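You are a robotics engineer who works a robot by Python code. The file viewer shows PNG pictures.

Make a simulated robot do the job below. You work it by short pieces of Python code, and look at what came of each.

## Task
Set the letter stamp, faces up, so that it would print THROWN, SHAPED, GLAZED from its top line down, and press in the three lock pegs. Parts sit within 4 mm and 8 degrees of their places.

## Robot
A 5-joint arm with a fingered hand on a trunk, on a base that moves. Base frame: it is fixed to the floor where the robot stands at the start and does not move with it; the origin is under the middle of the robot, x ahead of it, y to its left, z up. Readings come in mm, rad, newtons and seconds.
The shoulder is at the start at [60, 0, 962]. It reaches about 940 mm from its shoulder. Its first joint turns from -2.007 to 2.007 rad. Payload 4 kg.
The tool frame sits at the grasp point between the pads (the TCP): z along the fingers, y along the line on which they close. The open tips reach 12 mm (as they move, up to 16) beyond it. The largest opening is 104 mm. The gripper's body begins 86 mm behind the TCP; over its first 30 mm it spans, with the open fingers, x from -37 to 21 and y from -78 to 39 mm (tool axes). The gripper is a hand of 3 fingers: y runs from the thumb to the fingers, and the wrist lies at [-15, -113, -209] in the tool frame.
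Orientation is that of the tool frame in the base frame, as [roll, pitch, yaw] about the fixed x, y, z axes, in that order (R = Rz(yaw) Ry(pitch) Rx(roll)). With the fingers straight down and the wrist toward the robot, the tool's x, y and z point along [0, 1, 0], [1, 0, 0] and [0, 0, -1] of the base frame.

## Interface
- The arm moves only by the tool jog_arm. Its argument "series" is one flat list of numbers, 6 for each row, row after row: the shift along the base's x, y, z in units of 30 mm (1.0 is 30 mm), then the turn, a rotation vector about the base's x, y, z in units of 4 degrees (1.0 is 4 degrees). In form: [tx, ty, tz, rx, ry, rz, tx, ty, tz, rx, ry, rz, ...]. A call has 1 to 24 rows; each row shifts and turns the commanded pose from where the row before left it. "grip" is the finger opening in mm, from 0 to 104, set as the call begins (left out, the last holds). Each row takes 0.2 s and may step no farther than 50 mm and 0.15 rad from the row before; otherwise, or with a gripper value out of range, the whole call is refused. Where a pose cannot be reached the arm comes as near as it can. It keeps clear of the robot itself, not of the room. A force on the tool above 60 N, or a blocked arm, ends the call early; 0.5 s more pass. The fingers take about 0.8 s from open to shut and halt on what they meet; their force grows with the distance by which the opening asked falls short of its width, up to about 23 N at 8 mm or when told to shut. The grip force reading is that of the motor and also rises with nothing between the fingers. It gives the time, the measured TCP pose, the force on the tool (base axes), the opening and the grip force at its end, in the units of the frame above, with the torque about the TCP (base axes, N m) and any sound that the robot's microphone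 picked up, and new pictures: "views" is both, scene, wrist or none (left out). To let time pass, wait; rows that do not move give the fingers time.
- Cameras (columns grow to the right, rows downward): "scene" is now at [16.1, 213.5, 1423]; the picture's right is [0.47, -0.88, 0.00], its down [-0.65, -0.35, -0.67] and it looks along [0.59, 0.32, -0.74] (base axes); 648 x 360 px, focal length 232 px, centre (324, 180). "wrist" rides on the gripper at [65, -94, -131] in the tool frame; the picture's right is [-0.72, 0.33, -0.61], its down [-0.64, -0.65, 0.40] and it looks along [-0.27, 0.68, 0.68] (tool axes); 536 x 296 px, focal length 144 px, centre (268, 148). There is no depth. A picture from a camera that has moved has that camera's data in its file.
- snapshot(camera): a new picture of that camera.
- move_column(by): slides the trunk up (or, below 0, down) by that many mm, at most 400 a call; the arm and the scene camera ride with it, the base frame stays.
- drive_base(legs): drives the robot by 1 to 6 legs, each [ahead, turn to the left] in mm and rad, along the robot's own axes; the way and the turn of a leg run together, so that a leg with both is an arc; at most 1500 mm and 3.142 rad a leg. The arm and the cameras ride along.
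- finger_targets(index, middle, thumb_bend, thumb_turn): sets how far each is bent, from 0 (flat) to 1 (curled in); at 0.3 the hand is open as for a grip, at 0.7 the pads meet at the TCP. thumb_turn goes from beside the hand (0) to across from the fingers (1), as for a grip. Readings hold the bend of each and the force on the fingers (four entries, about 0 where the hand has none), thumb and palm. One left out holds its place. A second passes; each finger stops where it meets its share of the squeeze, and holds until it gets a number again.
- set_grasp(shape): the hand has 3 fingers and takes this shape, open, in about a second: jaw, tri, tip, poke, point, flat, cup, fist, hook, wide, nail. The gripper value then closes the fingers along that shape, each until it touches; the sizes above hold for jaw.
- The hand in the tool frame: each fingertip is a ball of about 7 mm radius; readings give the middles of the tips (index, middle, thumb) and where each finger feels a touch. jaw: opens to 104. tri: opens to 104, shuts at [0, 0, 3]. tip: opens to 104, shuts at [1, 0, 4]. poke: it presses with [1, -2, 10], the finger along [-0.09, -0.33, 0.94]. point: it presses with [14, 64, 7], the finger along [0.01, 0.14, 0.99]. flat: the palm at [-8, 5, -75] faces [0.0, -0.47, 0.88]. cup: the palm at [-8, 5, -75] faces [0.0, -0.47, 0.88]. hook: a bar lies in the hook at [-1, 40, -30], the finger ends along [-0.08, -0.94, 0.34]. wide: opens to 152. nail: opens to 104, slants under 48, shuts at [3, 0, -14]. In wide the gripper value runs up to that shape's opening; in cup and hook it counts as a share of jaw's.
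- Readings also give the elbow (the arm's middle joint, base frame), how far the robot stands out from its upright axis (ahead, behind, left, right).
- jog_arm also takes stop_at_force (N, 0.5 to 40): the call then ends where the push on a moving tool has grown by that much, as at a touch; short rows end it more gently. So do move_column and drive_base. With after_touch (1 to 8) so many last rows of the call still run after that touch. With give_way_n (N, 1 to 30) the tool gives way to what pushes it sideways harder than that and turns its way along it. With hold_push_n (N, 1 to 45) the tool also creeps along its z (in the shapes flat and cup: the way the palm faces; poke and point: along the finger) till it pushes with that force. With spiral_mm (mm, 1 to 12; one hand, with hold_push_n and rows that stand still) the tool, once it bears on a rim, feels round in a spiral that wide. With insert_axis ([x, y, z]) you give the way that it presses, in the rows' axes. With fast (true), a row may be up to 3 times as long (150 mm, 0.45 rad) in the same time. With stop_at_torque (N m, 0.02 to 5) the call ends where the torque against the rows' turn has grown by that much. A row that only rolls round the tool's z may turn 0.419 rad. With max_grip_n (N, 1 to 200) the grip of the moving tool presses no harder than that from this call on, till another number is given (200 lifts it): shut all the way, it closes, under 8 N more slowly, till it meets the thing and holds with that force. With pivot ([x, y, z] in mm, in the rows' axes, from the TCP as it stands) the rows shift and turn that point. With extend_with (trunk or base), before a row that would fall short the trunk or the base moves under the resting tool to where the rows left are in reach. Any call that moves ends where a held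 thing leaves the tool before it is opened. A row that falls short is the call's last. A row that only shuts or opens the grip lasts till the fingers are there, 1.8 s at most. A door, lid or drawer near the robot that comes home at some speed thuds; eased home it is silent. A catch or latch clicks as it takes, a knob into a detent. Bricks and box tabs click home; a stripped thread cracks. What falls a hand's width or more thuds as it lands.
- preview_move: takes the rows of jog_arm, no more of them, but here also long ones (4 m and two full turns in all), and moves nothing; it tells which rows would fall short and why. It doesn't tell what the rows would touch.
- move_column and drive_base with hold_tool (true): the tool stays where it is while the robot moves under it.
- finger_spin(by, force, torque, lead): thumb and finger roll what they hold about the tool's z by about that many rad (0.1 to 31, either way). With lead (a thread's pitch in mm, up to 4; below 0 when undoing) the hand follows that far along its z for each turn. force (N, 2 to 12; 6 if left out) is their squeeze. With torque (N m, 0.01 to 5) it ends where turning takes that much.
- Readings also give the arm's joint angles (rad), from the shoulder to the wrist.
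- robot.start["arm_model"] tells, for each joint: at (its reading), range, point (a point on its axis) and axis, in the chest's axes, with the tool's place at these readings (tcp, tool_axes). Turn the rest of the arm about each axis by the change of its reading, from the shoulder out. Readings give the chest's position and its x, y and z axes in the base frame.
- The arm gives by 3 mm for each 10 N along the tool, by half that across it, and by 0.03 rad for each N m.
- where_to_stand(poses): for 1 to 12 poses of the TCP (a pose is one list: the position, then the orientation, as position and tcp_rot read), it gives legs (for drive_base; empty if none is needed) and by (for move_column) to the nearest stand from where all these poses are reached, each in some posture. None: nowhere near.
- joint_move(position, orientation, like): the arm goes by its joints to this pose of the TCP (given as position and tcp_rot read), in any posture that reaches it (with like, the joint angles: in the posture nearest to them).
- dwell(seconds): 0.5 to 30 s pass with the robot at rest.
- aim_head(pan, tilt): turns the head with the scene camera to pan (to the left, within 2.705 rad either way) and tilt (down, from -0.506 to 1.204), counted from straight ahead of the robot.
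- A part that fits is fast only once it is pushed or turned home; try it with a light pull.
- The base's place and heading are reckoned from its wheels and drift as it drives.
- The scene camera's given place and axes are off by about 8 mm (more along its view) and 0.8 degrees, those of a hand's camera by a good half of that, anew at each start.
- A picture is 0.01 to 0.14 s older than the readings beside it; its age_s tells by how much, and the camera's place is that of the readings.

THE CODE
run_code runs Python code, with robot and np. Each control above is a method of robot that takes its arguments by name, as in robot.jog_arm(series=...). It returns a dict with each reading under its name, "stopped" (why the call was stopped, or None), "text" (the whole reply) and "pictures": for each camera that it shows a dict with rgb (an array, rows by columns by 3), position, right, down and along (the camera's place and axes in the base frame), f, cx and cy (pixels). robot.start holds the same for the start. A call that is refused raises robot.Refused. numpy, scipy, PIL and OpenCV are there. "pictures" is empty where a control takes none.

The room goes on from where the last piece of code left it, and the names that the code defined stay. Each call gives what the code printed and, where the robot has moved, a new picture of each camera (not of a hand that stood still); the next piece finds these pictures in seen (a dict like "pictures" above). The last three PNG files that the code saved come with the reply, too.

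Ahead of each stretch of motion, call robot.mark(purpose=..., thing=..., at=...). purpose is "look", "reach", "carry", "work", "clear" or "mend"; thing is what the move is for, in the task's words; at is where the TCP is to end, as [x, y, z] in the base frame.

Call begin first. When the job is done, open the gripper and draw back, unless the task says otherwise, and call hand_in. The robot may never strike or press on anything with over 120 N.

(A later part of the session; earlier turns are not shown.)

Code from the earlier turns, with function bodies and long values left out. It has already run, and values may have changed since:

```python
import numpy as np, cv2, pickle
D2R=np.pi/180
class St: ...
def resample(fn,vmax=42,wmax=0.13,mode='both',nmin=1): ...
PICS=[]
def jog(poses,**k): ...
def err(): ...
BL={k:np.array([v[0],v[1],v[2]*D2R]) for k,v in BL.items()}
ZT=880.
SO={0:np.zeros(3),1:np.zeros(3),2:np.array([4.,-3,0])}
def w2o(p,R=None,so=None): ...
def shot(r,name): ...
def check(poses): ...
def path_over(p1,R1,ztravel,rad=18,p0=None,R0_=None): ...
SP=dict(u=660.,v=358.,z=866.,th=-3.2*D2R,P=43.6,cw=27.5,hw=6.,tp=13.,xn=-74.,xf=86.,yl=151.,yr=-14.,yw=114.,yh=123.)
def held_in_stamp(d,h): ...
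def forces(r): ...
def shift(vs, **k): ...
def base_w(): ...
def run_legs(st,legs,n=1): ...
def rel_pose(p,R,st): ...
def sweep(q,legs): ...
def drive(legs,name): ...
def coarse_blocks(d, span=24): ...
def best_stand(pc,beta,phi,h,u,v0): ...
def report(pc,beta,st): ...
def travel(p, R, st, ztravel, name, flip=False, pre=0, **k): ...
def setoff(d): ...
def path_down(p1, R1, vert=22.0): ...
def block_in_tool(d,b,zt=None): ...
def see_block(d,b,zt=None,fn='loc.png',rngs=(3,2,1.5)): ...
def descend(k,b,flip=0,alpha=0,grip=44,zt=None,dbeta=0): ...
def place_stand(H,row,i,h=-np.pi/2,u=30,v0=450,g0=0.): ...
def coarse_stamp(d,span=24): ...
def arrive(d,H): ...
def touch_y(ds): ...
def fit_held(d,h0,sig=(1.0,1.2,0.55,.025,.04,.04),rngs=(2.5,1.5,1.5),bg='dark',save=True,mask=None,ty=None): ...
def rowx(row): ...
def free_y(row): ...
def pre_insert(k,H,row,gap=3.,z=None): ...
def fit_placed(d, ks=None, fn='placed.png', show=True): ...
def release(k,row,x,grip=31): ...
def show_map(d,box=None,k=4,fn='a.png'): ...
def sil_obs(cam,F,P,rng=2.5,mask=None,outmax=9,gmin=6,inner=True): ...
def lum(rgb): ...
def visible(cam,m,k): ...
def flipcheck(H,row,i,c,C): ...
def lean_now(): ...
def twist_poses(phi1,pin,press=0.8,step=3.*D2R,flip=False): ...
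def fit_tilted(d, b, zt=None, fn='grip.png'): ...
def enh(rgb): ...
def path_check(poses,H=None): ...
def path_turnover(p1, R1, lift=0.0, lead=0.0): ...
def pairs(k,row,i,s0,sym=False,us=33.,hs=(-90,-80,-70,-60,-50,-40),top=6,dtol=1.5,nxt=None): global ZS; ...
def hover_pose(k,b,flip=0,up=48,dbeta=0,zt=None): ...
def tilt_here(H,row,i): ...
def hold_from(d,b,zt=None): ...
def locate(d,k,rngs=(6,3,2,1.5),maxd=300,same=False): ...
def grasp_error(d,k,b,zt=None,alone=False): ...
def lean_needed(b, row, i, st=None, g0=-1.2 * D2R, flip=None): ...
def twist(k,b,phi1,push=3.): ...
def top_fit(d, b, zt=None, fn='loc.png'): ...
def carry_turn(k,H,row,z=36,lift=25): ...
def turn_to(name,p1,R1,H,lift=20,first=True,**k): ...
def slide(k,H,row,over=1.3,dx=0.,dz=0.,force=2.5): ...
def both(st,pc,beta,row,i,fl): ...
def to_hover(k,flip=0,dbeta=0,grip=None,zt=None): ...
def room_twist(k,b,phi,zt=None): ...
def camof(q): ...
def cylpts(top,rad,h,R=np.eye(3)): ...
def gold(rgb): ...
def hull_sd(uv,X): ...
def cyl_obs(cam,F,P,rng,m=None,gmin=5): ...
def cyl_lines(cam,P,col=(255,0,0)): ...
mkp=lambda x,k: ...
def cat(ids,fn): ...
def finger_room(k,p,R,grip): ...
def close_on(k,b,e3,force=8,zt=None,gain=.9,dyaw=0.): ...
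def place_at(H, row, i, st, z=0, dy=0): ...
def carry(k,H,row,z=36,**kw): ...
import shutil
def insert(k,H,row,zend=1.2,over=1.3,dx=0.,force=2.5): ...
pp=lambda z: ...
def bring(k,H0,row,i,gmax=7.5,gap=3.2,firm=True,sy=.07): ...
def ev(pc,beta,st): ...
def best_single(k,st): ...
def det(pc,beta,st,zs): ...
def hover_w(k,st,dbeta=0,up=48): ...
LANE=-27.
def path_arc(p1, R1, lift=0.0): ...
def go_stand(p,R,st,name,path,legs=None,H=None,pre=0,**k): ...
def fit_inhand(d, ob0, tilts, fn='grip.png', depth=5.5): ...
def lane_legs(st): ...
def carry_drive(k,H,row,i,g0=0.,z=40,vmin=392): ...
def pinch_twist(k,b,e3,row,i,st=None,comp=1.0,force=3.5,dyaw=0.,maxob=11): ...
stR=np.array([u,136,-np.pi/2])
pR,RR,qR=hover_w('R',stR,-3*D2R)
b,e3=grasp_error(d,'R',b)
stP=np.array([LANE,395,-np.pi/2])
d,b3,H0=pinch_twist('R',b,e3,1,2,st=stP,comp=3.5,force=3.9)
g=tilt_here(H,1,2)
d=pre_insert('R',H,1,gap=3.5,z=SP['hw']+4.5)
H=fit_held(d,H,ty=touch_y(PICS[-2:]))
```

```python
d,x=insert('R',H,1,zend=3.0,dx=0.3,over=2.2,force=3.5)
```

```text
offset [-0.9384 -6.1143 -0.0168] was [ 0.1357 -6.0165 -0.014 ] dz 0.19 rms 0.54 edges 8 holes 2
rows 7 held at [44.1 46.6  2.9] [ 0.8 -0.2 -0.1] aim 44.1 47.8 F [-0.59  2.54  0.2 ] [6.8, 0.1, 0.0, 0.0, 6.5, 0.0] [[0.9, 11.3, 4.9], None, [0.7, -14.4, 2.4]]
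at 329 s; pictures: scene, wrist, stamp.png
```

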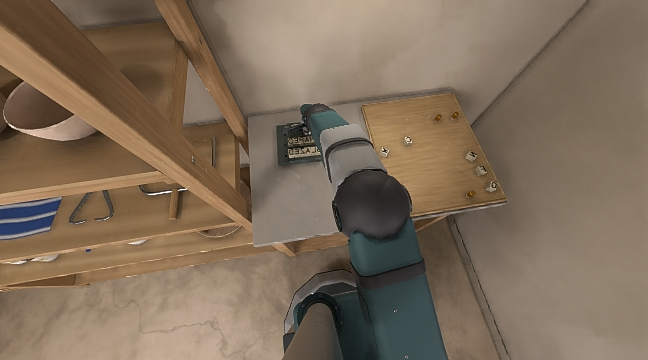

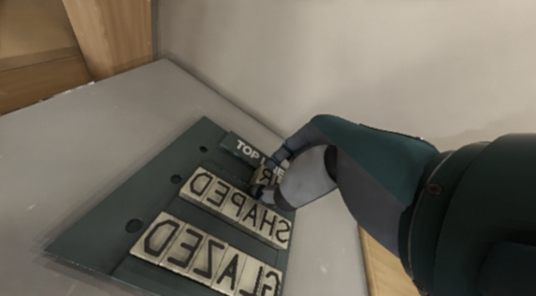

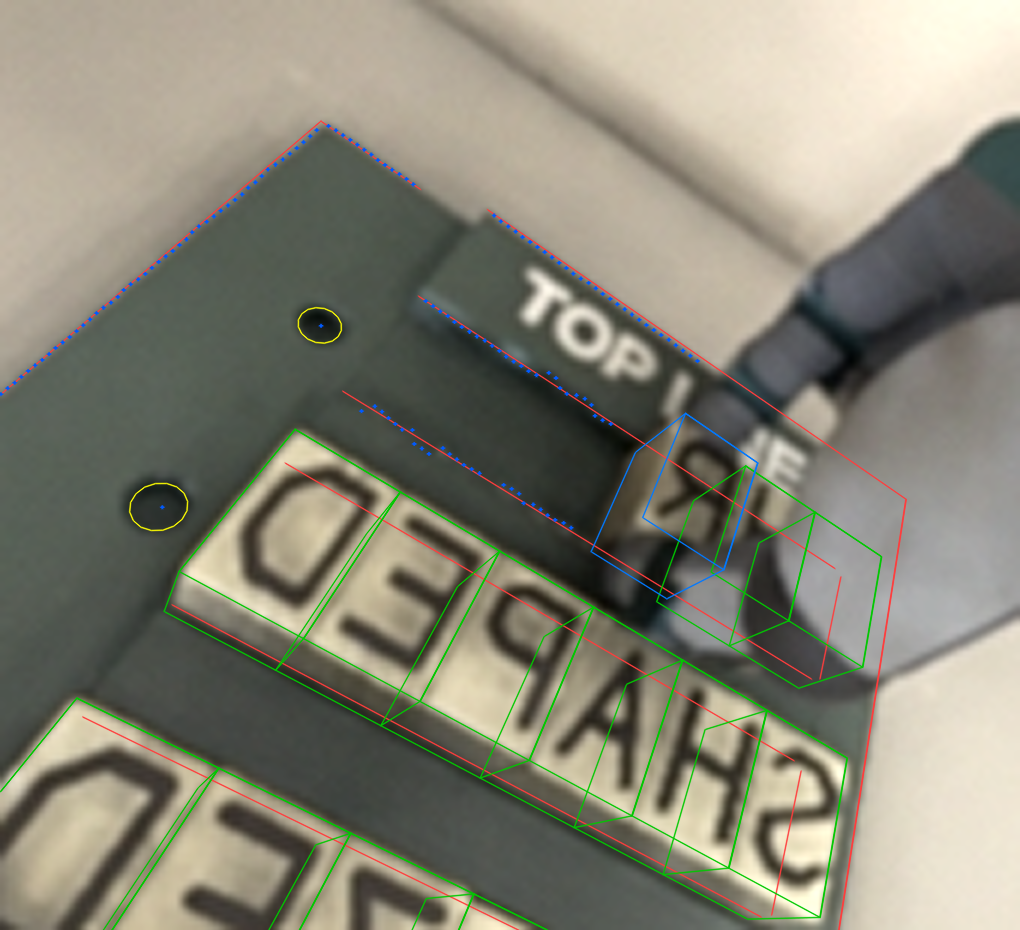

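```python
d=release('R',1,x,grip=29.5);shutil.copy('placed.png','placed2.png')
SOS=SO[St.stand].copy();SO[St.stand]=SOS+[3.,-.8,.008]
p1,R1=hover_pose('O',BL['O'],0)
def to_hover(k,flip=0,dbeta=0,grip=None,zt=None):
    p1,R1=hover_pose(k,BL[k],flip,dbeta=dbeta,zt=zt)
    robot.mark(purpose='reach',thing='letter '+k[0],at=w2o(np.r_[BL[k][:2],ZT-1]).round().tolist())
    poses=resample(path_over(p1,R1,max(p1[2],St.p[2]),rad=8),vmax=46,wmax=.14);A=path_check(poses)
    print('rows',len(poses),'clear',A[:,0].min().round(),'lowest',A[:,1].min().round())
    assert check(poses) and A[:,0].min()>15 and A[:,1].min()>903
    r=jog(poses,views='wrist',**({} if grip is None else dict(grip=grip)));assert r['stopped'] is None
    d=shot(r,k+'_hover');b=locate(d,k);show_map(d,fn='map.png');return d,b
d,b=to_hover('O',0,grip=42);err();shutil.copy('placed2.png','placed3.png')
```

```text
{'stopped': None, 'time_s': 331.5, 'width': 30.5, 'wrist_force': [0.4, 0.0, 0.5]}
offset [ 0.1364 -6.533  -0.0131] was [-0.9384 -6.1143 -0.0168] dz 0.16 rms 0.47 edges 8 holes 2
R at [38.9 46.4] 0.8 n 34 was [43.8 47.4]
lean -10.5 room {36: [(19.9, 'F'), (42.4, 'p3'), (73.5, 'N')], 44: [(19.1, 'F'), (41.4, 'p3'), (72.0, 'N')]}
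lean -10.5 room {36: [(19.9, 'F'), (42.4, 'p3'), (73.5, 'N')], 44: [(19.1, 'F'), (41.4, 'p3'), (72.0, 'N')]}
rows 18 clear 64.0 lowest 916.0
stand offset [ 6.6059 -7.2654 -0.0128] dz 0.9 bias 0.14 rms 0.4 ['N', 'F', 'O']
O fit [ 390.5 -164.8] -40.5 n 78 rms 0.4 map [ 389.9 -164.6] -36.0
read-cmd [0.  0.9 0.3] [ 0.0002  0.0003 -0.0016] fk-cmd [-0.6 -1.2 -0.4] [-0.0009  0.0011 -0.0004]
at 336 s; pictures: scene, wrist, loc.png, map.png, placed3.png
```

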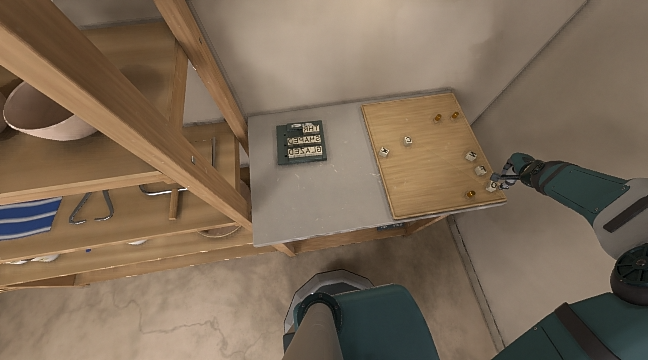

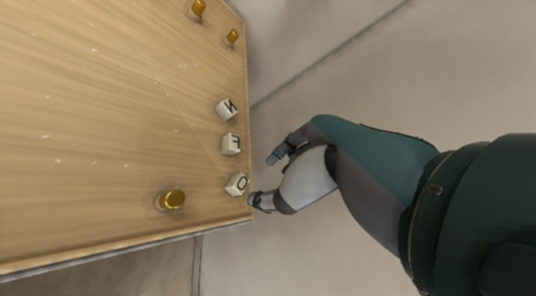

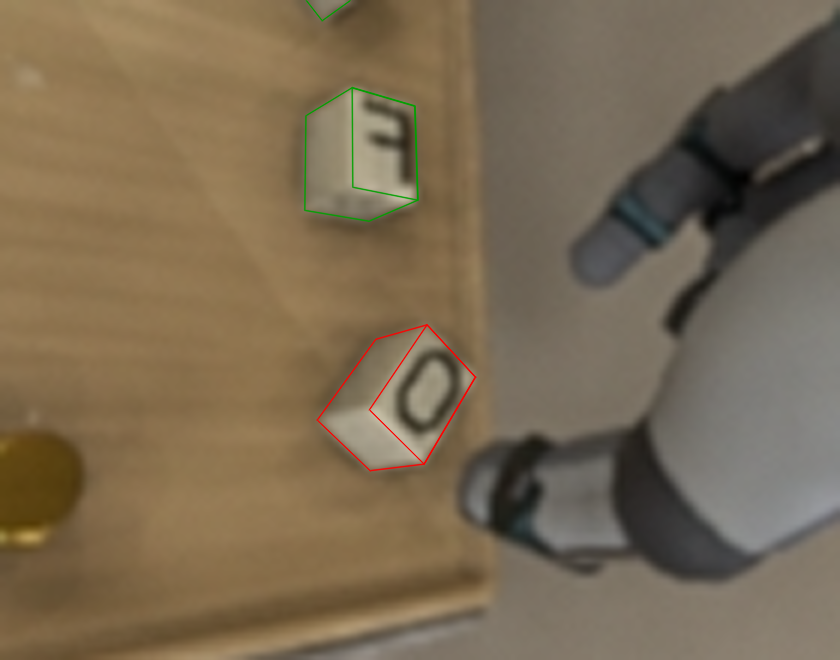

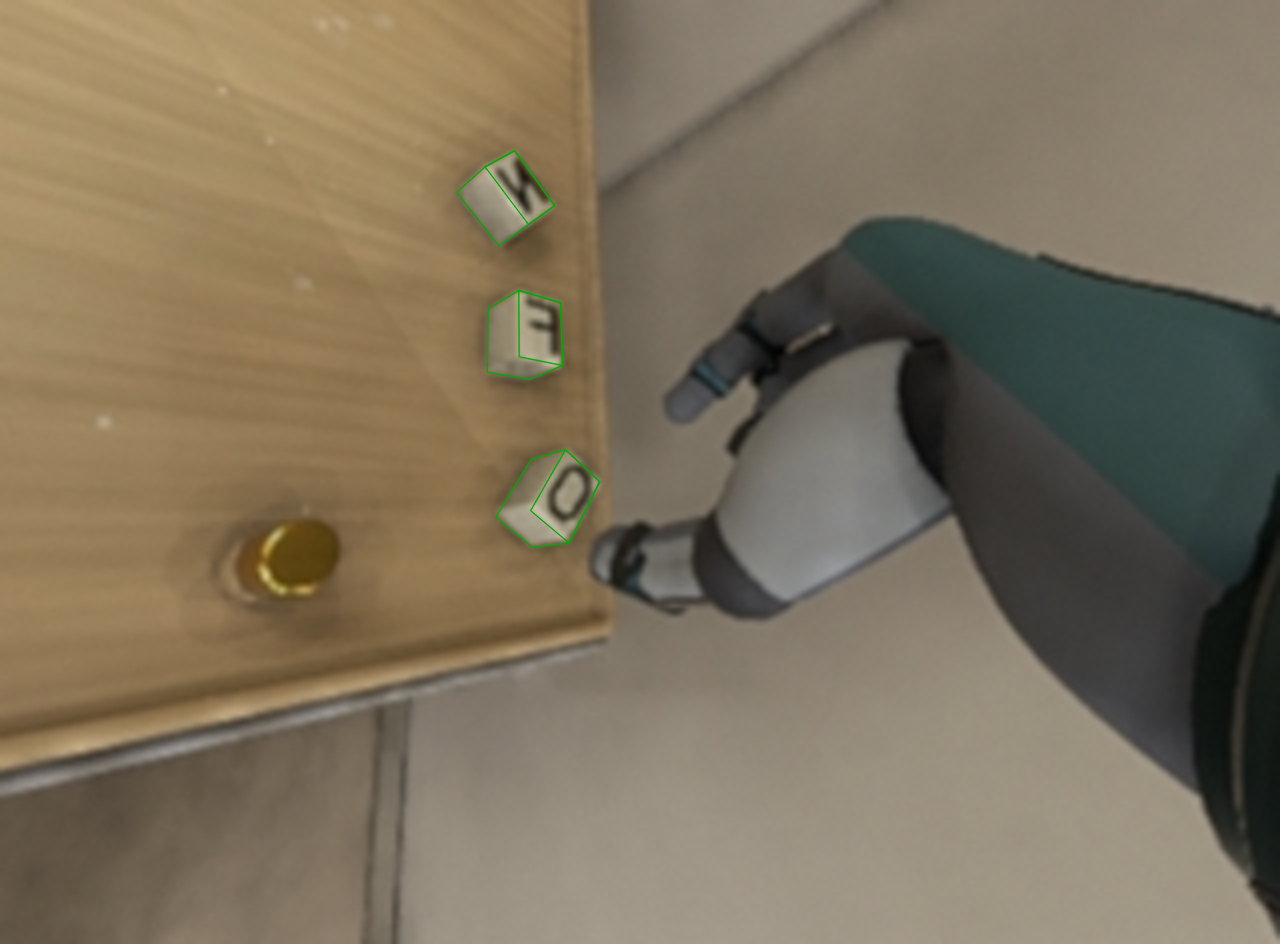

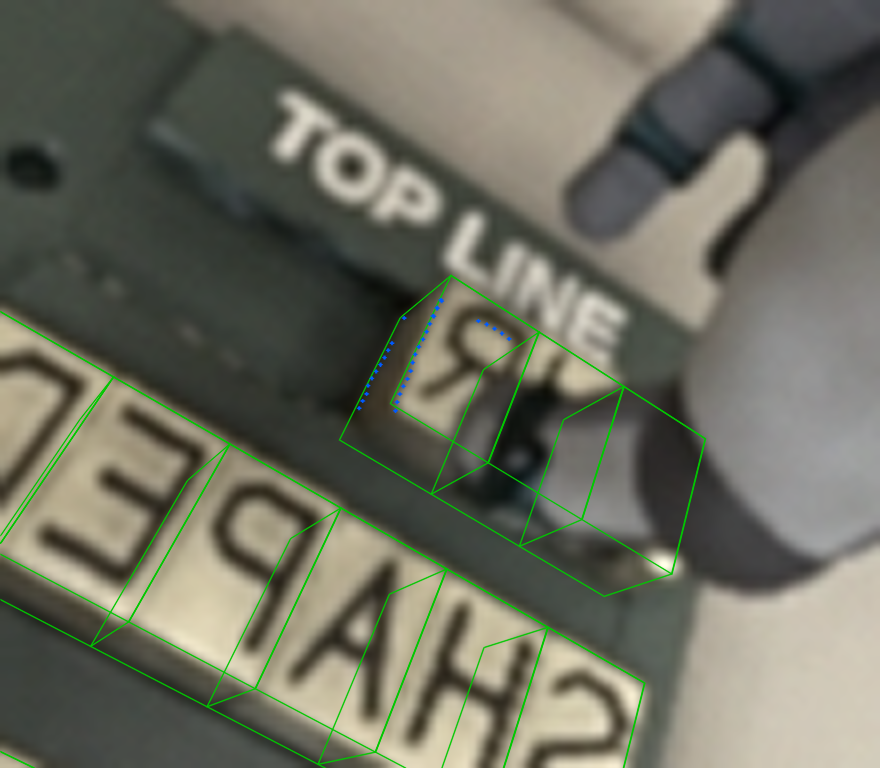

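```python
BL['O']=b.copy();DEPTH=4.8
d=descend('O',b,grip=42,zt=ZT+.8)
b,e3=grasp_error(d,'O',b);shutil.copy('loc.png','loc0.png')
assert np.linalg.norm(e3)<4
d,b3,H0=pinch_twist('O',b,e3,1,3,comp=2.5,force=3.9)
b4=top_fit(d,b3);tilt_here(H0,1,3)
```

```text
read-cmd [ 0.3 -0.8  0.8] [-0.0007  0.004   0.0019] fk-cmd [-0.5 -1.2  0.5] [-0.0024  0.0035  0.003 ]
stand offset [ 6.6341 -6.8853 -0.0132] dz 0.69 bias 0.02 rms 0.4 ['N', 'F', 'O']
O fit [ 390.6 -165.1] -41.5 n 41 rms 0.3 map [ 390.5 -164.8] -40.5
pinch error (along, across, up) [ 0.54  0.21 -1.27] yaw -1.2 n 42 rms 0.3
t 337.4 width 23.9 forces [3.2, 0.1, 0.0, 0.1, 3.1, 0.0] touch [[-0.4, 14.4, 4.2], None, [0.1, -11.7, 3.7]] F [0.2, -0.3, 0.2]
need 6.8 oblique 1.3
room at lean 9 [(35.6, 'F'), (41.0, 'p3'), (92.5, 'N')]
lean -7.8 -> 9.3 turn -24.0 rows 8
['time_s: 339.5', 'position: [421.6, -6.7, 877.3]', 'wrist_force: [0.4, 0.9, 1.8]', 'moment: [-0.03, -0.04, -0.01]', 'width: 21.9', 'finger_force: 4.0', 'finger forces: [2.0, 0.0, 0.0, 0.1, 1.8, 0.0]', 'fingertips: [[1.5, 17.7, 3.9], [-7.7, -3.2, -54.6], [0.3, -14.5, 2.8]]', 'touch: [[0.6, 13.4, 4.0], -, [1.3, -11.9, 3.5]]'] sank 2.8
rel lean 7.2 oblique -1.3 across -0.9 depth 6.0 n 21 rms 0.34
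rel lean 7.0 oblique -1.2 across -0.9 depth 6.0 n 21 rms 0.34
block [ 392.1 -165.9] -63.8 expected [ 390.6 -165.1] -65.5 n 18 rms 0.19
tilt at place 0.3 q (array([-1.68,  1.05,  1.18,  0.25,  0.22]), 62)
at 339 s; pictures: scene, wrist, loc0.png, grip.png, loc.png
```

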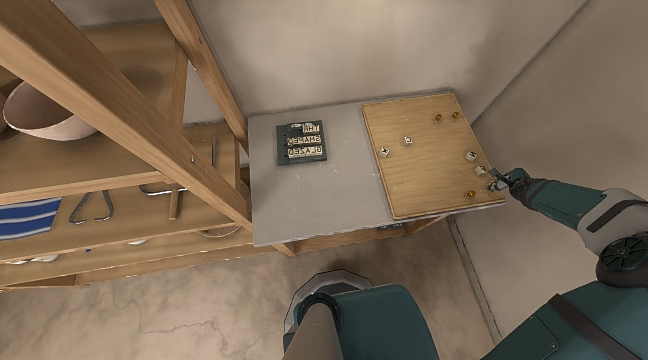

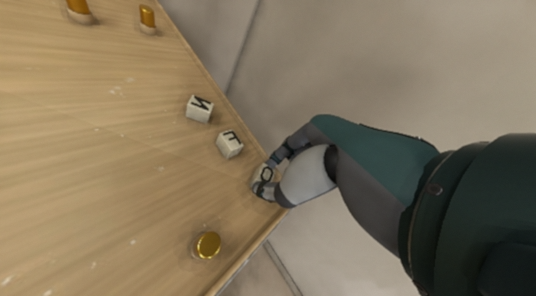

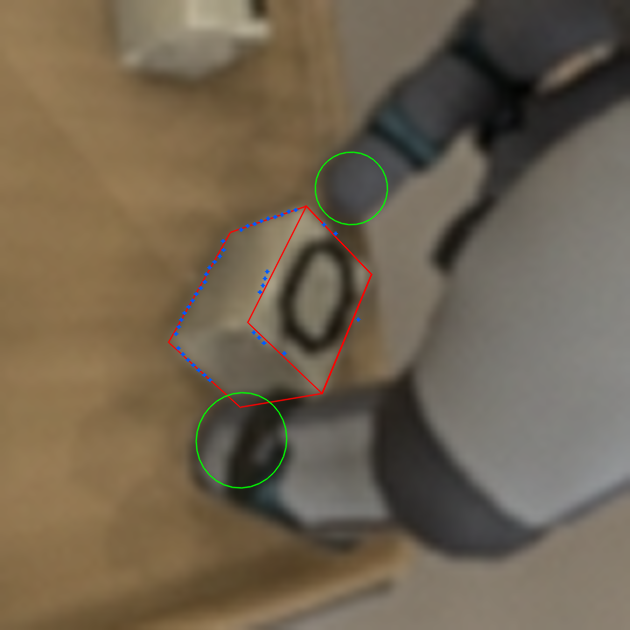

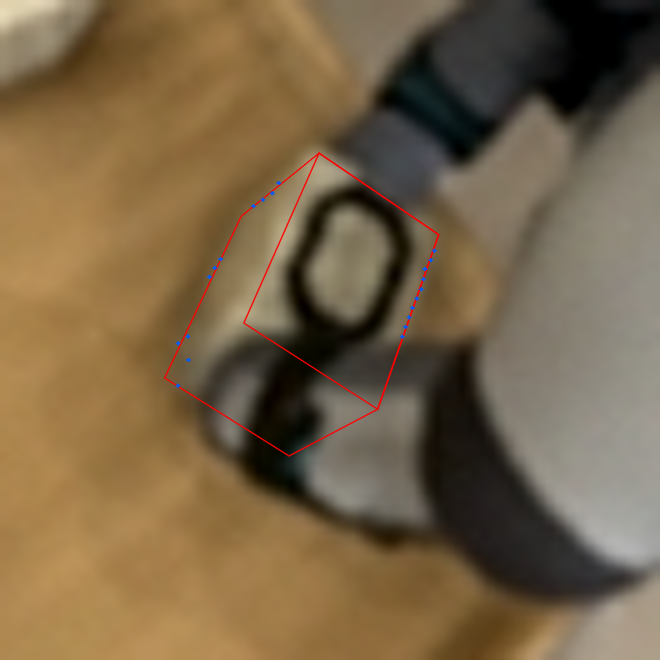

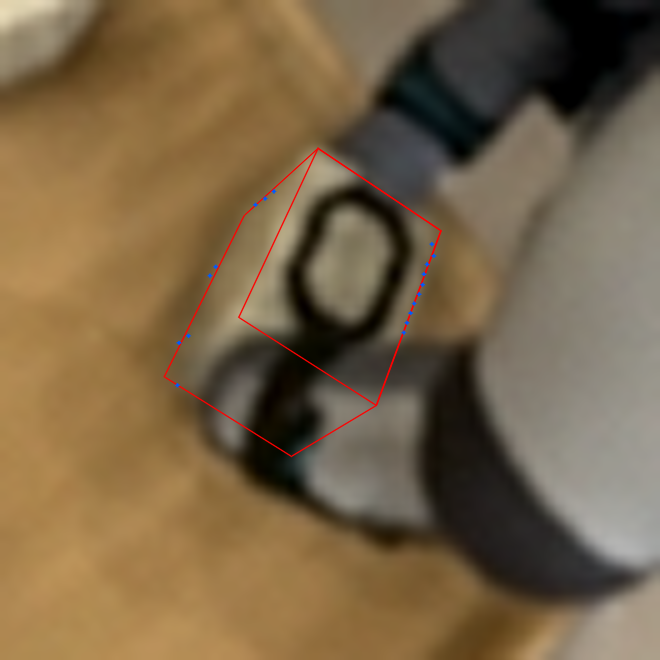

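```python
H0=hold_from(d,b4);SO[St.stand]=SOS.copy()
d,H=bring('O',H0,1,3,gap=3.5)
```

```text
top in tool [ 1.45  0.75 -4.36] y before grip 0.08 axis [0.006 1.    0.001]
coarse [ 9.7 -1.5 -1.5]
offset [ 0.5442 -6.417  -0.0131] was [ 1.6364 -5.033  -0.0131] dz 0.65 rms 0.5 edges 8 holes 2
touch [[0.2, 14.5, 4.7], None, [-0.2, -11.3, 2.9]] width 17.2
held at [43.4 71.3 32.8] [-2.3  0.1  0.1]
held shift [-0.29  0.02  0.46] turn deg [ 1.1  0.8 -0.6] bias 0.36 n 23 rms 0.21 bottom [-2.04  0.49 17.07] touch y [1.17 0.38]
tilt at place -1.0 q (array([-1.68,  1.06,  1.16,  0.24,  0.21]), 63)
read-cmd [1.4 1.1 1.3] [ 0.0039  0.0001 -0.0054] fk-cmd [ 0.3 -0.2 -0.1] [ 0.0028 -0.0001 -0.0037]
offset [-0.4845 -6.3912 -0.0151] was [ 0.5442 -6.417  -0.0131] dz 0.56 rms 0.61 edges 8 holes 2
held at [44.6 70.1 12.9] [-0.6 -0.1 -0.3] aim 43.8 69.9 F [ 0.19 -0.07 -0.4 ] [[0.0, 14.0, 3.0], None, [0.1, -11.6, 3.0]]
held shift [0.15 0.29 0.42] turn deg [ 0.9 -0.1  0.3] bias 0.33 n 22 rms 0.27 bottom [-1.91  0.51 17.49] touch y [1.4  0.38]
held at [44.6 70.3 12.5] [-0.7  0.8 -0.5]
at 345 s; pictures: scene, wrist, grip.png, stamp.png, held.png
```

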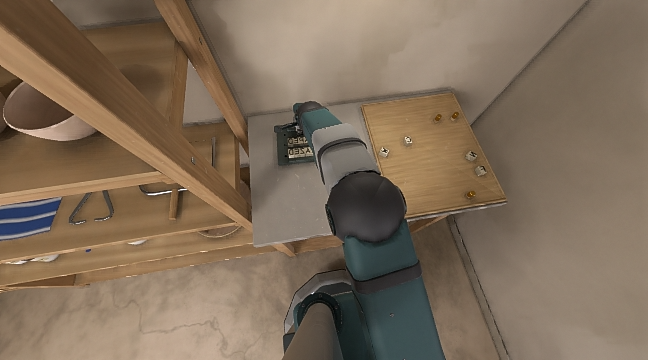

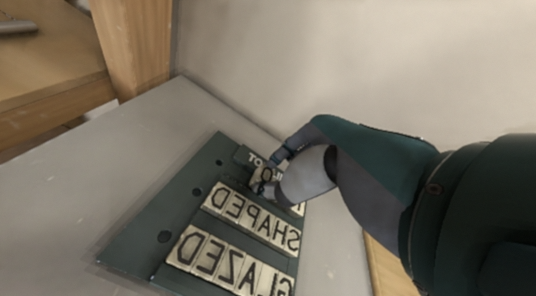

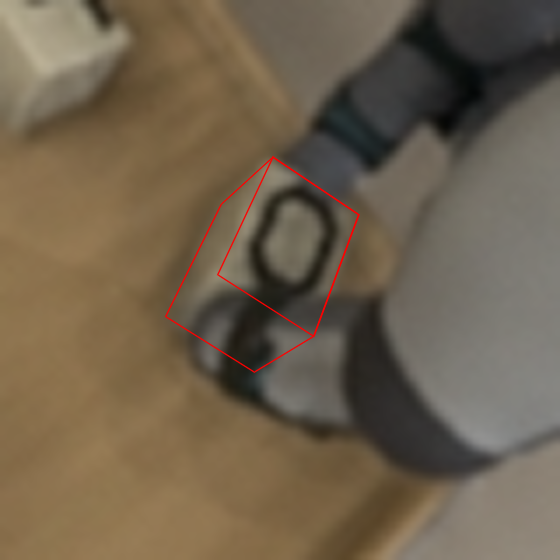

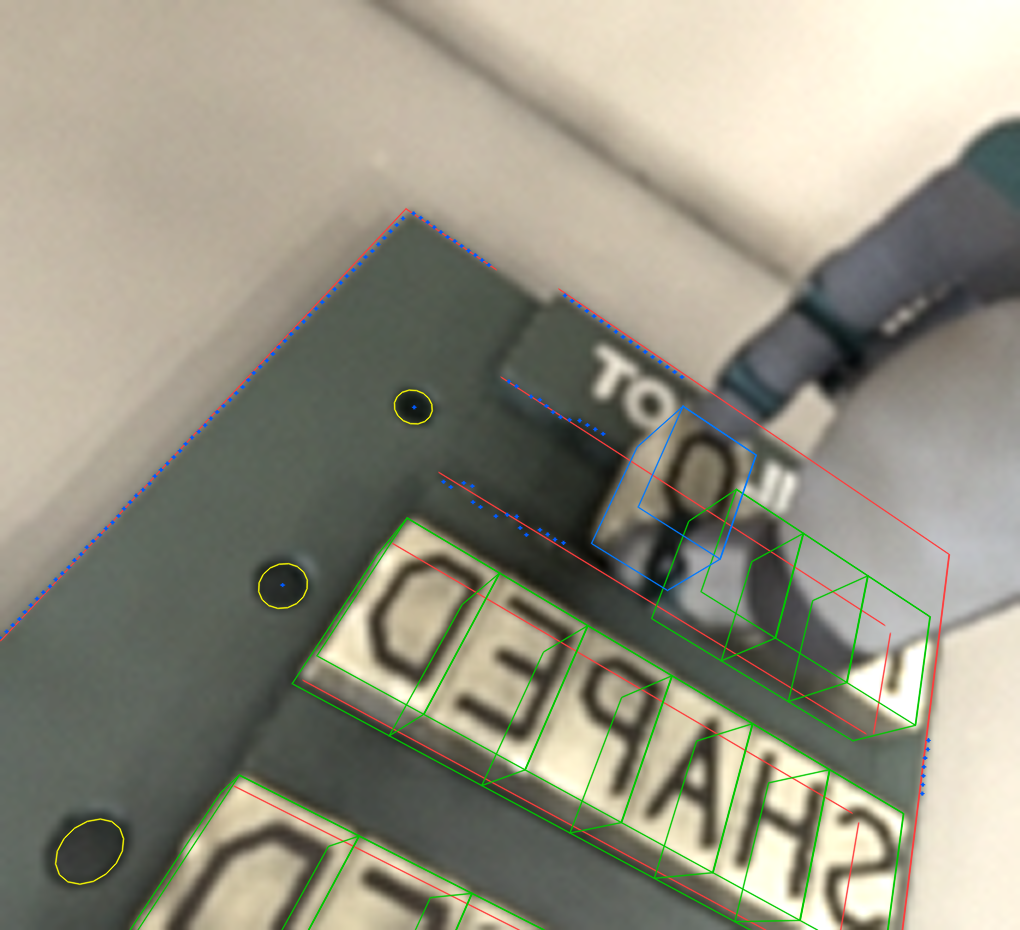

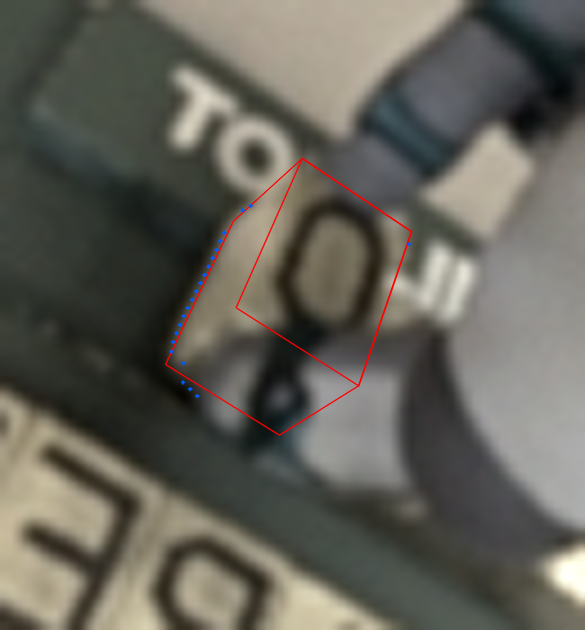

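```python
d,x=insert('O',H,1,zend=2.3,dx=0.3,over=2.0,force=3.5)
```

```text
offset [-0.36   -5.6856 -0.0172] was [-0.4845 -6.3912 -0.0151] dz 0.3 rms 0.58 edges 8 holes 2
rows 7 held at [44.2 65.7  4.6] [-1.1  0.2 -0.3] aim 44.1 66.4 F [-0.52 -0.56  0.4 ] [6.2, 0.1, 0.0, 0.0, 6.2, 0.0] [[0.7, 13.8, 4.6], None, [-0.7, -11.6, 2.1]]
at 347 s; pictures: scene, wrist, stamp.png
```

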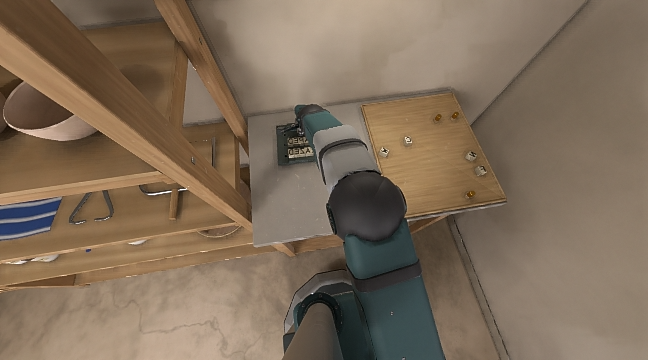

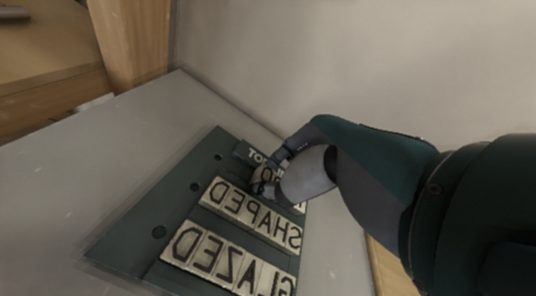

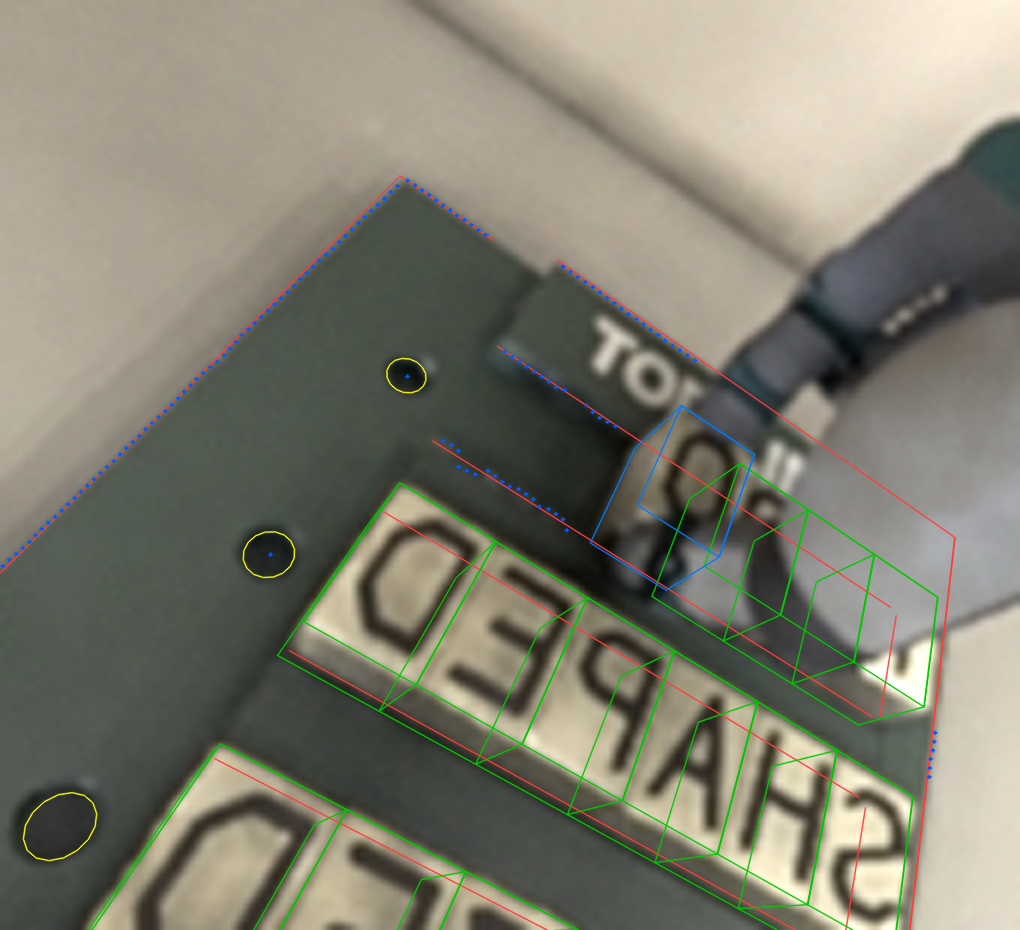

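```python
r=shift([[0,-.8,-2.2]],stop_at_force=3.5);print(forces(r),r['finger forces'])
d=release('O',1,x,grip=29.5)
s0=base_w();u=run_legs(s0,lane_legs(np.array([0,120,-np.pi/2])))[-1][0]
stW=np.array([u,126,-np.pi/2]);pW,RW,qW=hover_w('W',stW,-6*D2R);print(stW,s0)
```

```text
[0.2  0.57 0.3 ] [6.3, 0.1, 0.1, 0.0, 6.3, 0.1]
{'stopped': None, 'time_s': 349.5, 'width': 28.8, 'wrist_force': [-0.4, 0.0, 0.3]}
offset [-0.0017 -6.3321 -0.0144] was [-0.36   -5.6856 -0.0172] dz 0.06 rms 0.52 edges 8 holes 2
O at [43.7 65.3] 0.2 n 41 was [43.8 66.4]
lean -30.1 room [(68.6, 'C'), (233.5, 'p1'), (253.8, 'p3')]
q [-1.73  0.66  1.88 -0.21 -0.77]
[-32.61942044 126.          -1.57079633] [-30.88001042 389.92974541  -1.58368438]
at 350 s; pictures: scene, wrist, placed.png
```

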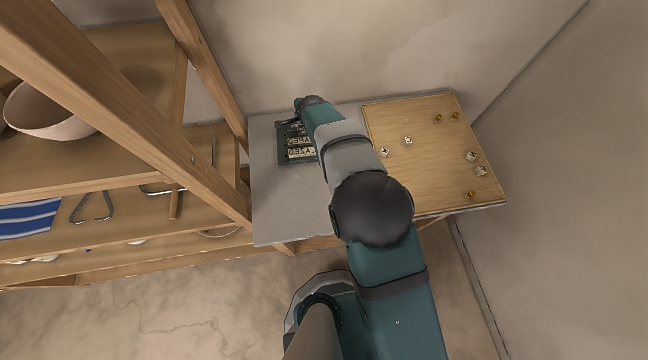

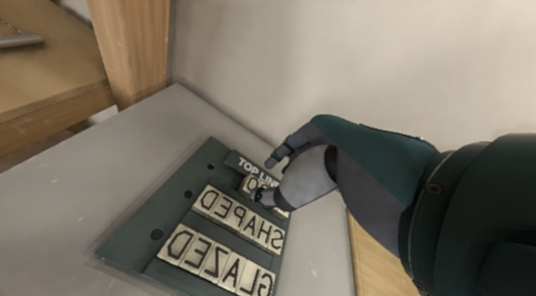

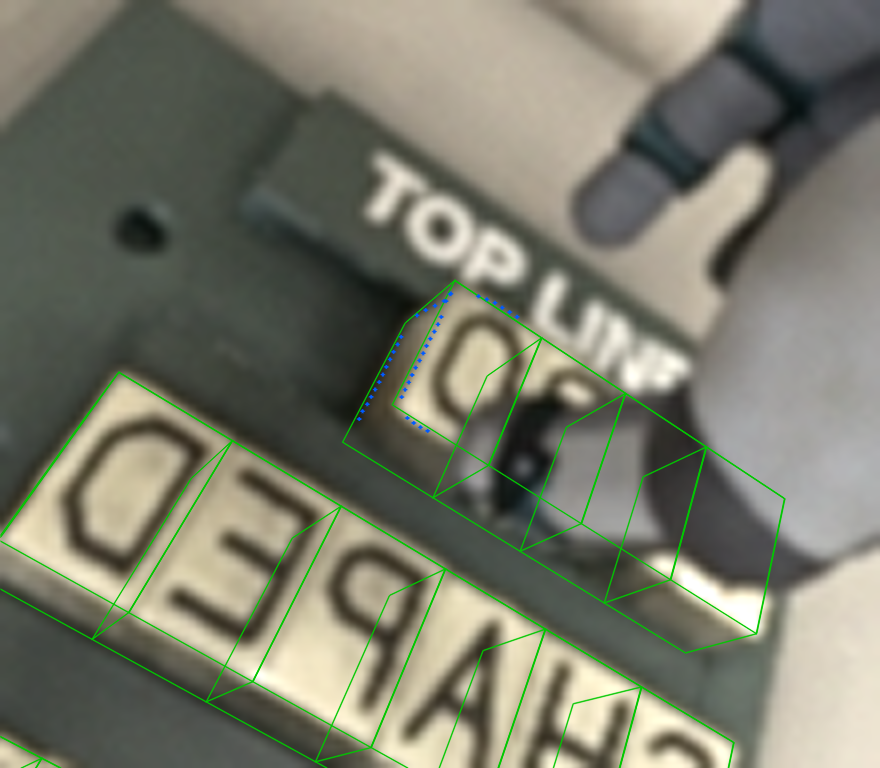

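```python
robot.mark(purpose='reach',thing='letter W',at=w2o(np.r_[BL['W'][:2],ZT-1]).round().tolist())
d=go_stand(pW,RW,stW,'W_hover',lambda p,R:path_arc(p,R,6),legs=lane_legs(stW),grip=42)
SO[St.stand]=SO[St.stand]+[3,-2,.008]
coarse_blocks(d);b=locate(d,'W');show_map(d,fn='map.png');print(base_w()/[1,1,D2R])
```

```text
legs [[263.93, 0.013]] sweep [166. -33. -31. 126.] rows 11 clear 67.0 lowest 910.0 919.0
base [-31.6 128.1 -89.6] t 354.1
coarse [18.9 -4.   0. ]
stand offset [ 4.0007 -9.8655 -0.0114] dz 0.58 bias -0.03 rms 0.37 ['C', 'W']
W fit [575.5 145.6] 49.0 n 56 rms 0.32 map [575.5 145.7] 48.6
[-27.40372117 122.66528696 -89.40842992]
at 354 s; pictures: scene, wrist, loc.png, map.png
```

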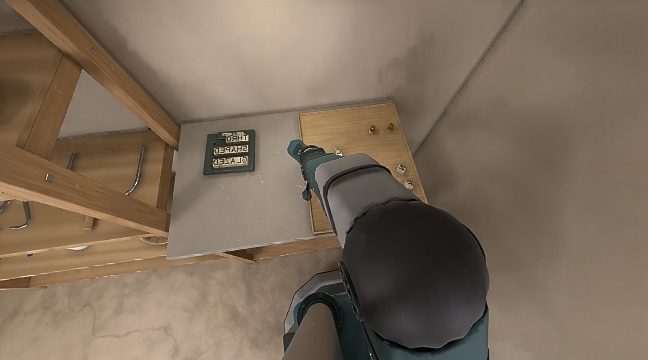

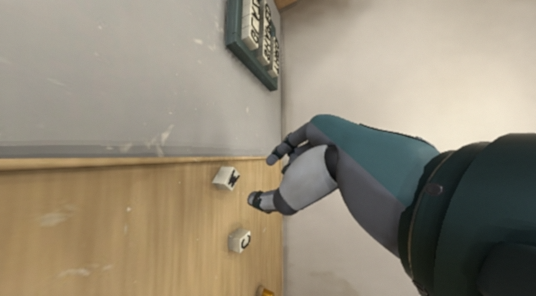

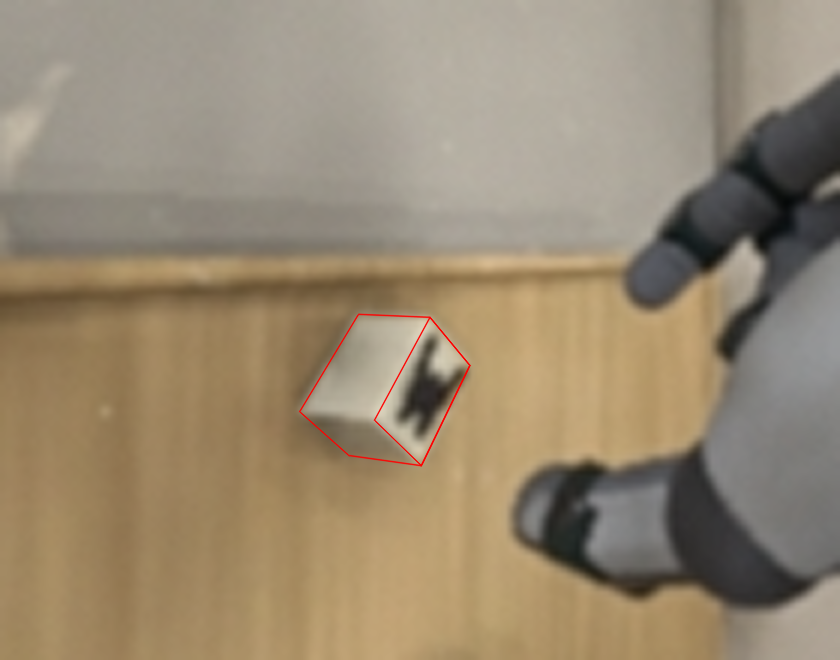

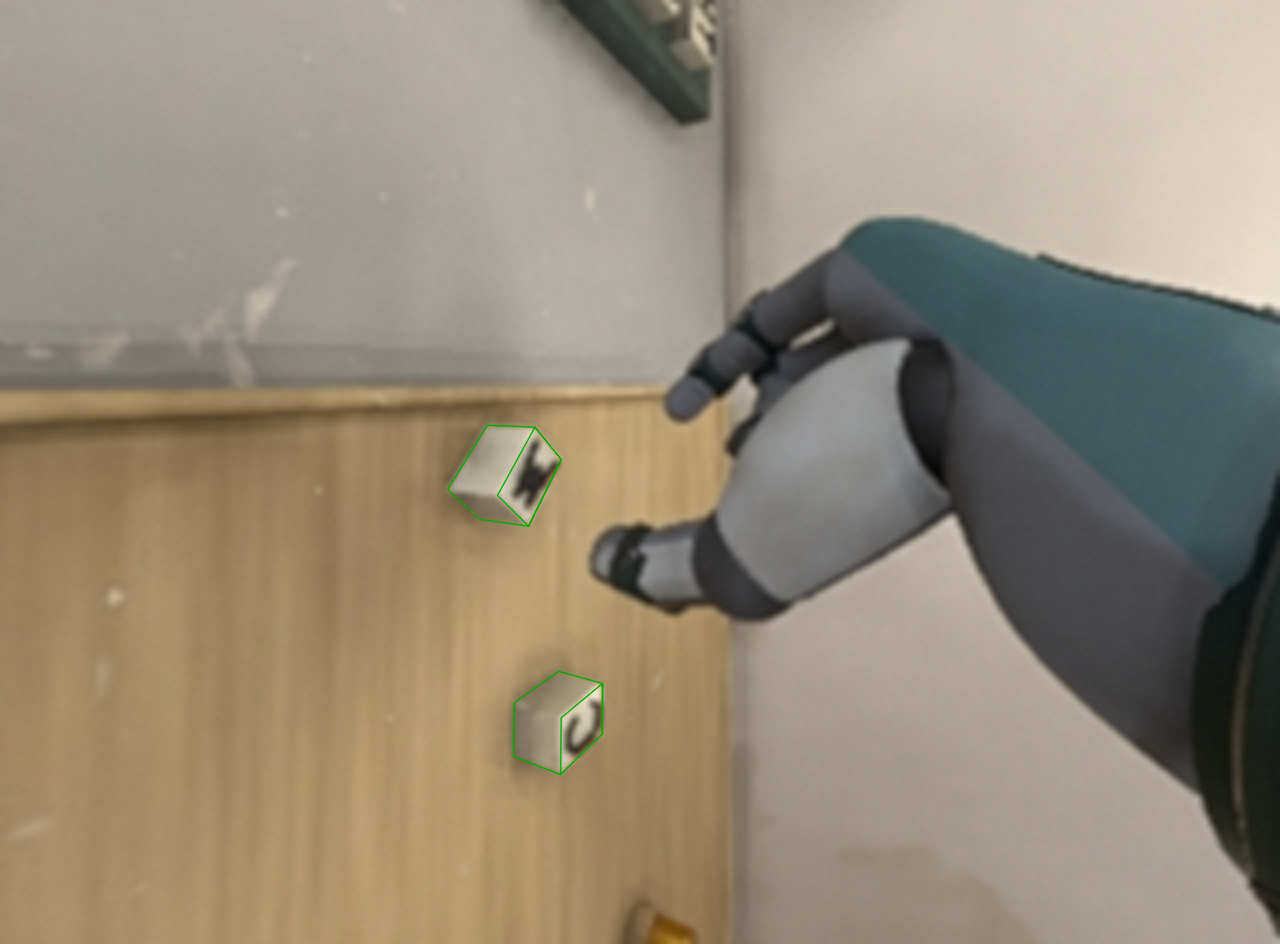

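```python
BL['W']=b.copy();DEPTH=4.3
d=descend('W',b,grip=42,dbeta=-6*D2R,zt=ZT+.8)
b,e3=grasp_error(d,'W',b);shutil.copy('loc.png','loc0.png')
assert np.linalg.norm(e3)<4
stP=np.array([LANE,410,-np.pi/2])
d,b3,H0=pinch_twist('W',b,e3,1,4,st=stP,comp=3.,force=4.0)
b4=top_fit(d,b3);Hf=hold_from(d,b4);place_at(H0,1,4,stP);place_at(Hf,1,4,stP)
Hh,xx=fit_inhand(d,-6*D2R,np.array([14,8])*D2R)
```

```text
read-cmd [ 0.4 -2.  -1.1] [ 0.0032 -0.0026 -0.0008] fk-cmd [ 0.7 -2.2 -0.3] [ 0.0027 -0.0036 -0.0033]
stand offset [ 4.4503 -9.9353 -0.0108] dz 1.28 bias -0.23 rms 0.54 ['C', 'W']
W fit [576.1 145.2] 48.9 n 39 rms 0.53 map [575.5 145.6] 49.0
pinch error (along, across, up) [ 1.48  0.6  -1.15] yaw 6.0 n 39 rms 0.53
t 356.1 width 22.3 forces [3.8, 0.0, 0.1, 0.1, 3.9, 0.0] touch [[0.6, 12.0, 3.4], None, [-0.1, -14.3, 2.9]] F [0.4, 0.7, -0.5]
need 12.0 oblique -5.9
room at lean 15 [(55.4, 'C'), (207.7, 'p1'), (260.9, 'N')]
lean -30.2 -> 15.0 turn -56.8 rows 16
['time_s: 359.4', 'position: [476.8, 354.4, 879.1]', 'wrist_force: [-0.7, -0.4, 2.3]', 'moment: [-0.01, 0.01, -0.03]', 'width: 19.5', 'finger_force: 3.8', 'finger forces: [4.3, 0.1, 0.1, 0.0, 4.6, 0.1]', 'fingertips: [[0.5, 17.0, 4.2], [-9.3, -2.6, -55.3], [0.1, -20.5, 3.3]]', 'touch: [[0.1, 12.0, 3.9], -, [1.3, -14.3, 3.5]]'] sank 1.4
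rel lean 13.1 oblique -6.5 across 0.8 depth 7.0 n 50 rms 0.21
rel lean 13.1 oblique -6.5 across 0.8 depth 7.0 n 50 rms 0.21
block [576.1 146.4] -6.9 expected [576.1 145.2] -7.9 n 49 rms 0.33
top in tool [ 2.55 -1.15 -2.53] y before grip -1.73 axis [0.118 0.993 0.03 ]
stand [-27. 410. -90.] tilt -1.8 q [-1.65  1.06  1.17  0.25  0.32] clear 60
stand [-27. 410. -90.] tilt -3.3 q [-1.66  1.05  1.19  0.22  0.33] clear 61
rel lean 13.1 oblique -6.5 across 0.8 depth 7.0 n 50 rms 0.21
rel lean 13.1 oblique -6.5 across 0.8 depth 7.0 n 50 rms 0.21
at 359 s; pictures: scene, wrist, loc0.png, loc.png, grip.png
```

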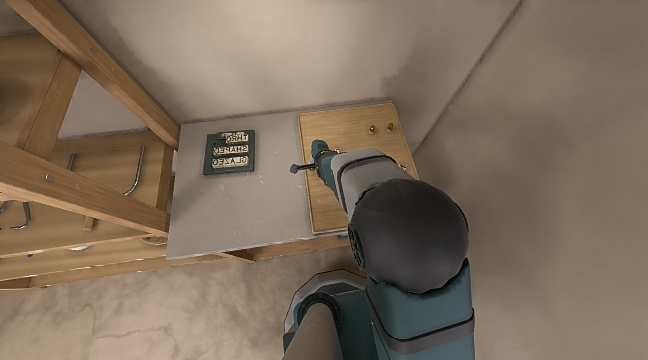

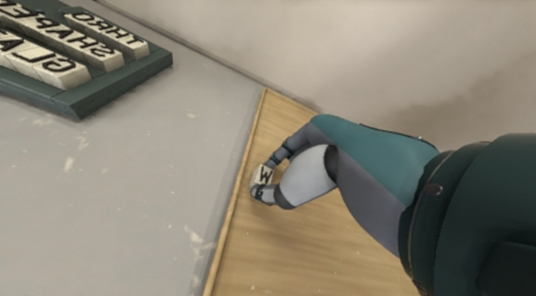

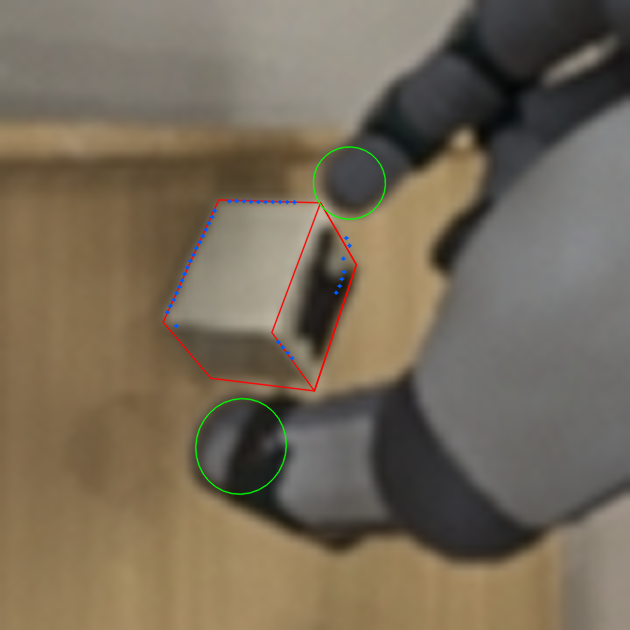

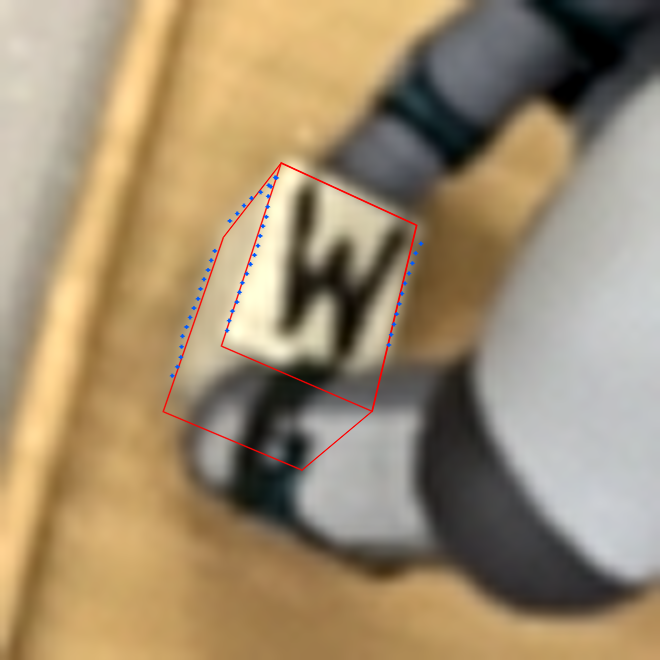

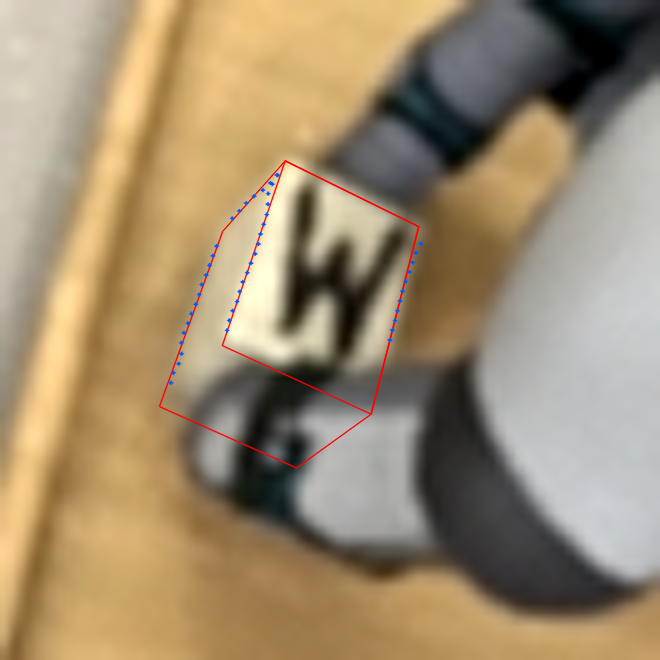

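```python
d=carry_drive('W',H0,1,4,g0=-3.5*D2R,vmin=390)
H=fit_held(d,H0,ty=touch_y(PICS[-2:]),sig=(1.0,1.2,.55,.025,.05,.03));g=tilt_here(H,1,4)
assert abs(g)<7.5*D2R
d=pre_insert('W',H,1,gap=3.5,z=SP['hw']+4.5)
H=fit_held(d,H,ty=touch_y(PICS[-2:]),sig=(1.0,1.2,.55,.025,.04,.025));d['held']=H;print('held at',*[x.round(1) for x in held_in_stamp(d,H)])
```

```text
stand [-28.7 439.4 -90. ] q [-1.62  1.06  1.16  0.26  0.27] clear 59
stand [-28.7 439.4 -90. ] tilt -3.2 q [-1.62  0.99  1.17  0.32  0.28] clear 59
legs [[-317.412, -0.01]] sweep [ 58. -29. -28. 154.] rows 9 clear 58.0 lowest 860.0 908.0
base [-28.8 434.  -89.8] t 363.8
coarse [ 9.   1.5 -3. ]
offset [  8.0066 -10.3335   0.0086] was [ 2.9503 -6.9353 -0.0108] dz -3.47 rms 1.05 edges 7 holes 2
touch [[0.2, 13.0, 3.6], None, [1.0, -13.1, 2.9]] width 19.1
held at [43.3 89.8 36.5] [-3.2 -0.1  1.3]
[-29.83615729 421.23633674 -88.64016128]
held shift [-0.16  1.21  0.15] turn deg [0.1 5.  0.7] bias 0.28 n 23 rms 0.31 bottom [-0.84 -0.63 17.91] touch y [-0.6   0.38]
tilt at place 1.9 q (array([-1.62,  1.07,  1.16,  0.26,  0.29]), 60)
read-cmd [-1.4  0.4  0.6] [-0.0048  0.002   0.0037] fk-cmd [-1.4 -0.2  1.5] [-0.0039  0.0036  0.0028]
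offset [ 8.6024 -9.6244  0.0143] was [  8.0066 -10.3335   0.0086] dz -0.84 rms 0.64 edges 7 holes 2
held at [41.5 91.8 11.6] [2.  0.1 0.5] aim 43.8 88.9 F [-0.29  0.09 -0.4 ] [[0.0, 12.7, 3.4], None, [1.0, -13.2, 3.3]]
held shift [-0.42  0.38  0.25] turn deg [0.2 1.1 1.5] bias 0.34 n 28 rms 0.18 bottom [-0.94 -0.36 18.19] touch y [-0.15  0.38]
held at [41.8 91.7 11.3] [ 3.1  0.5 -0.9]
at 365 s; pictures: scene, wrist, stamp.png, held.png
```

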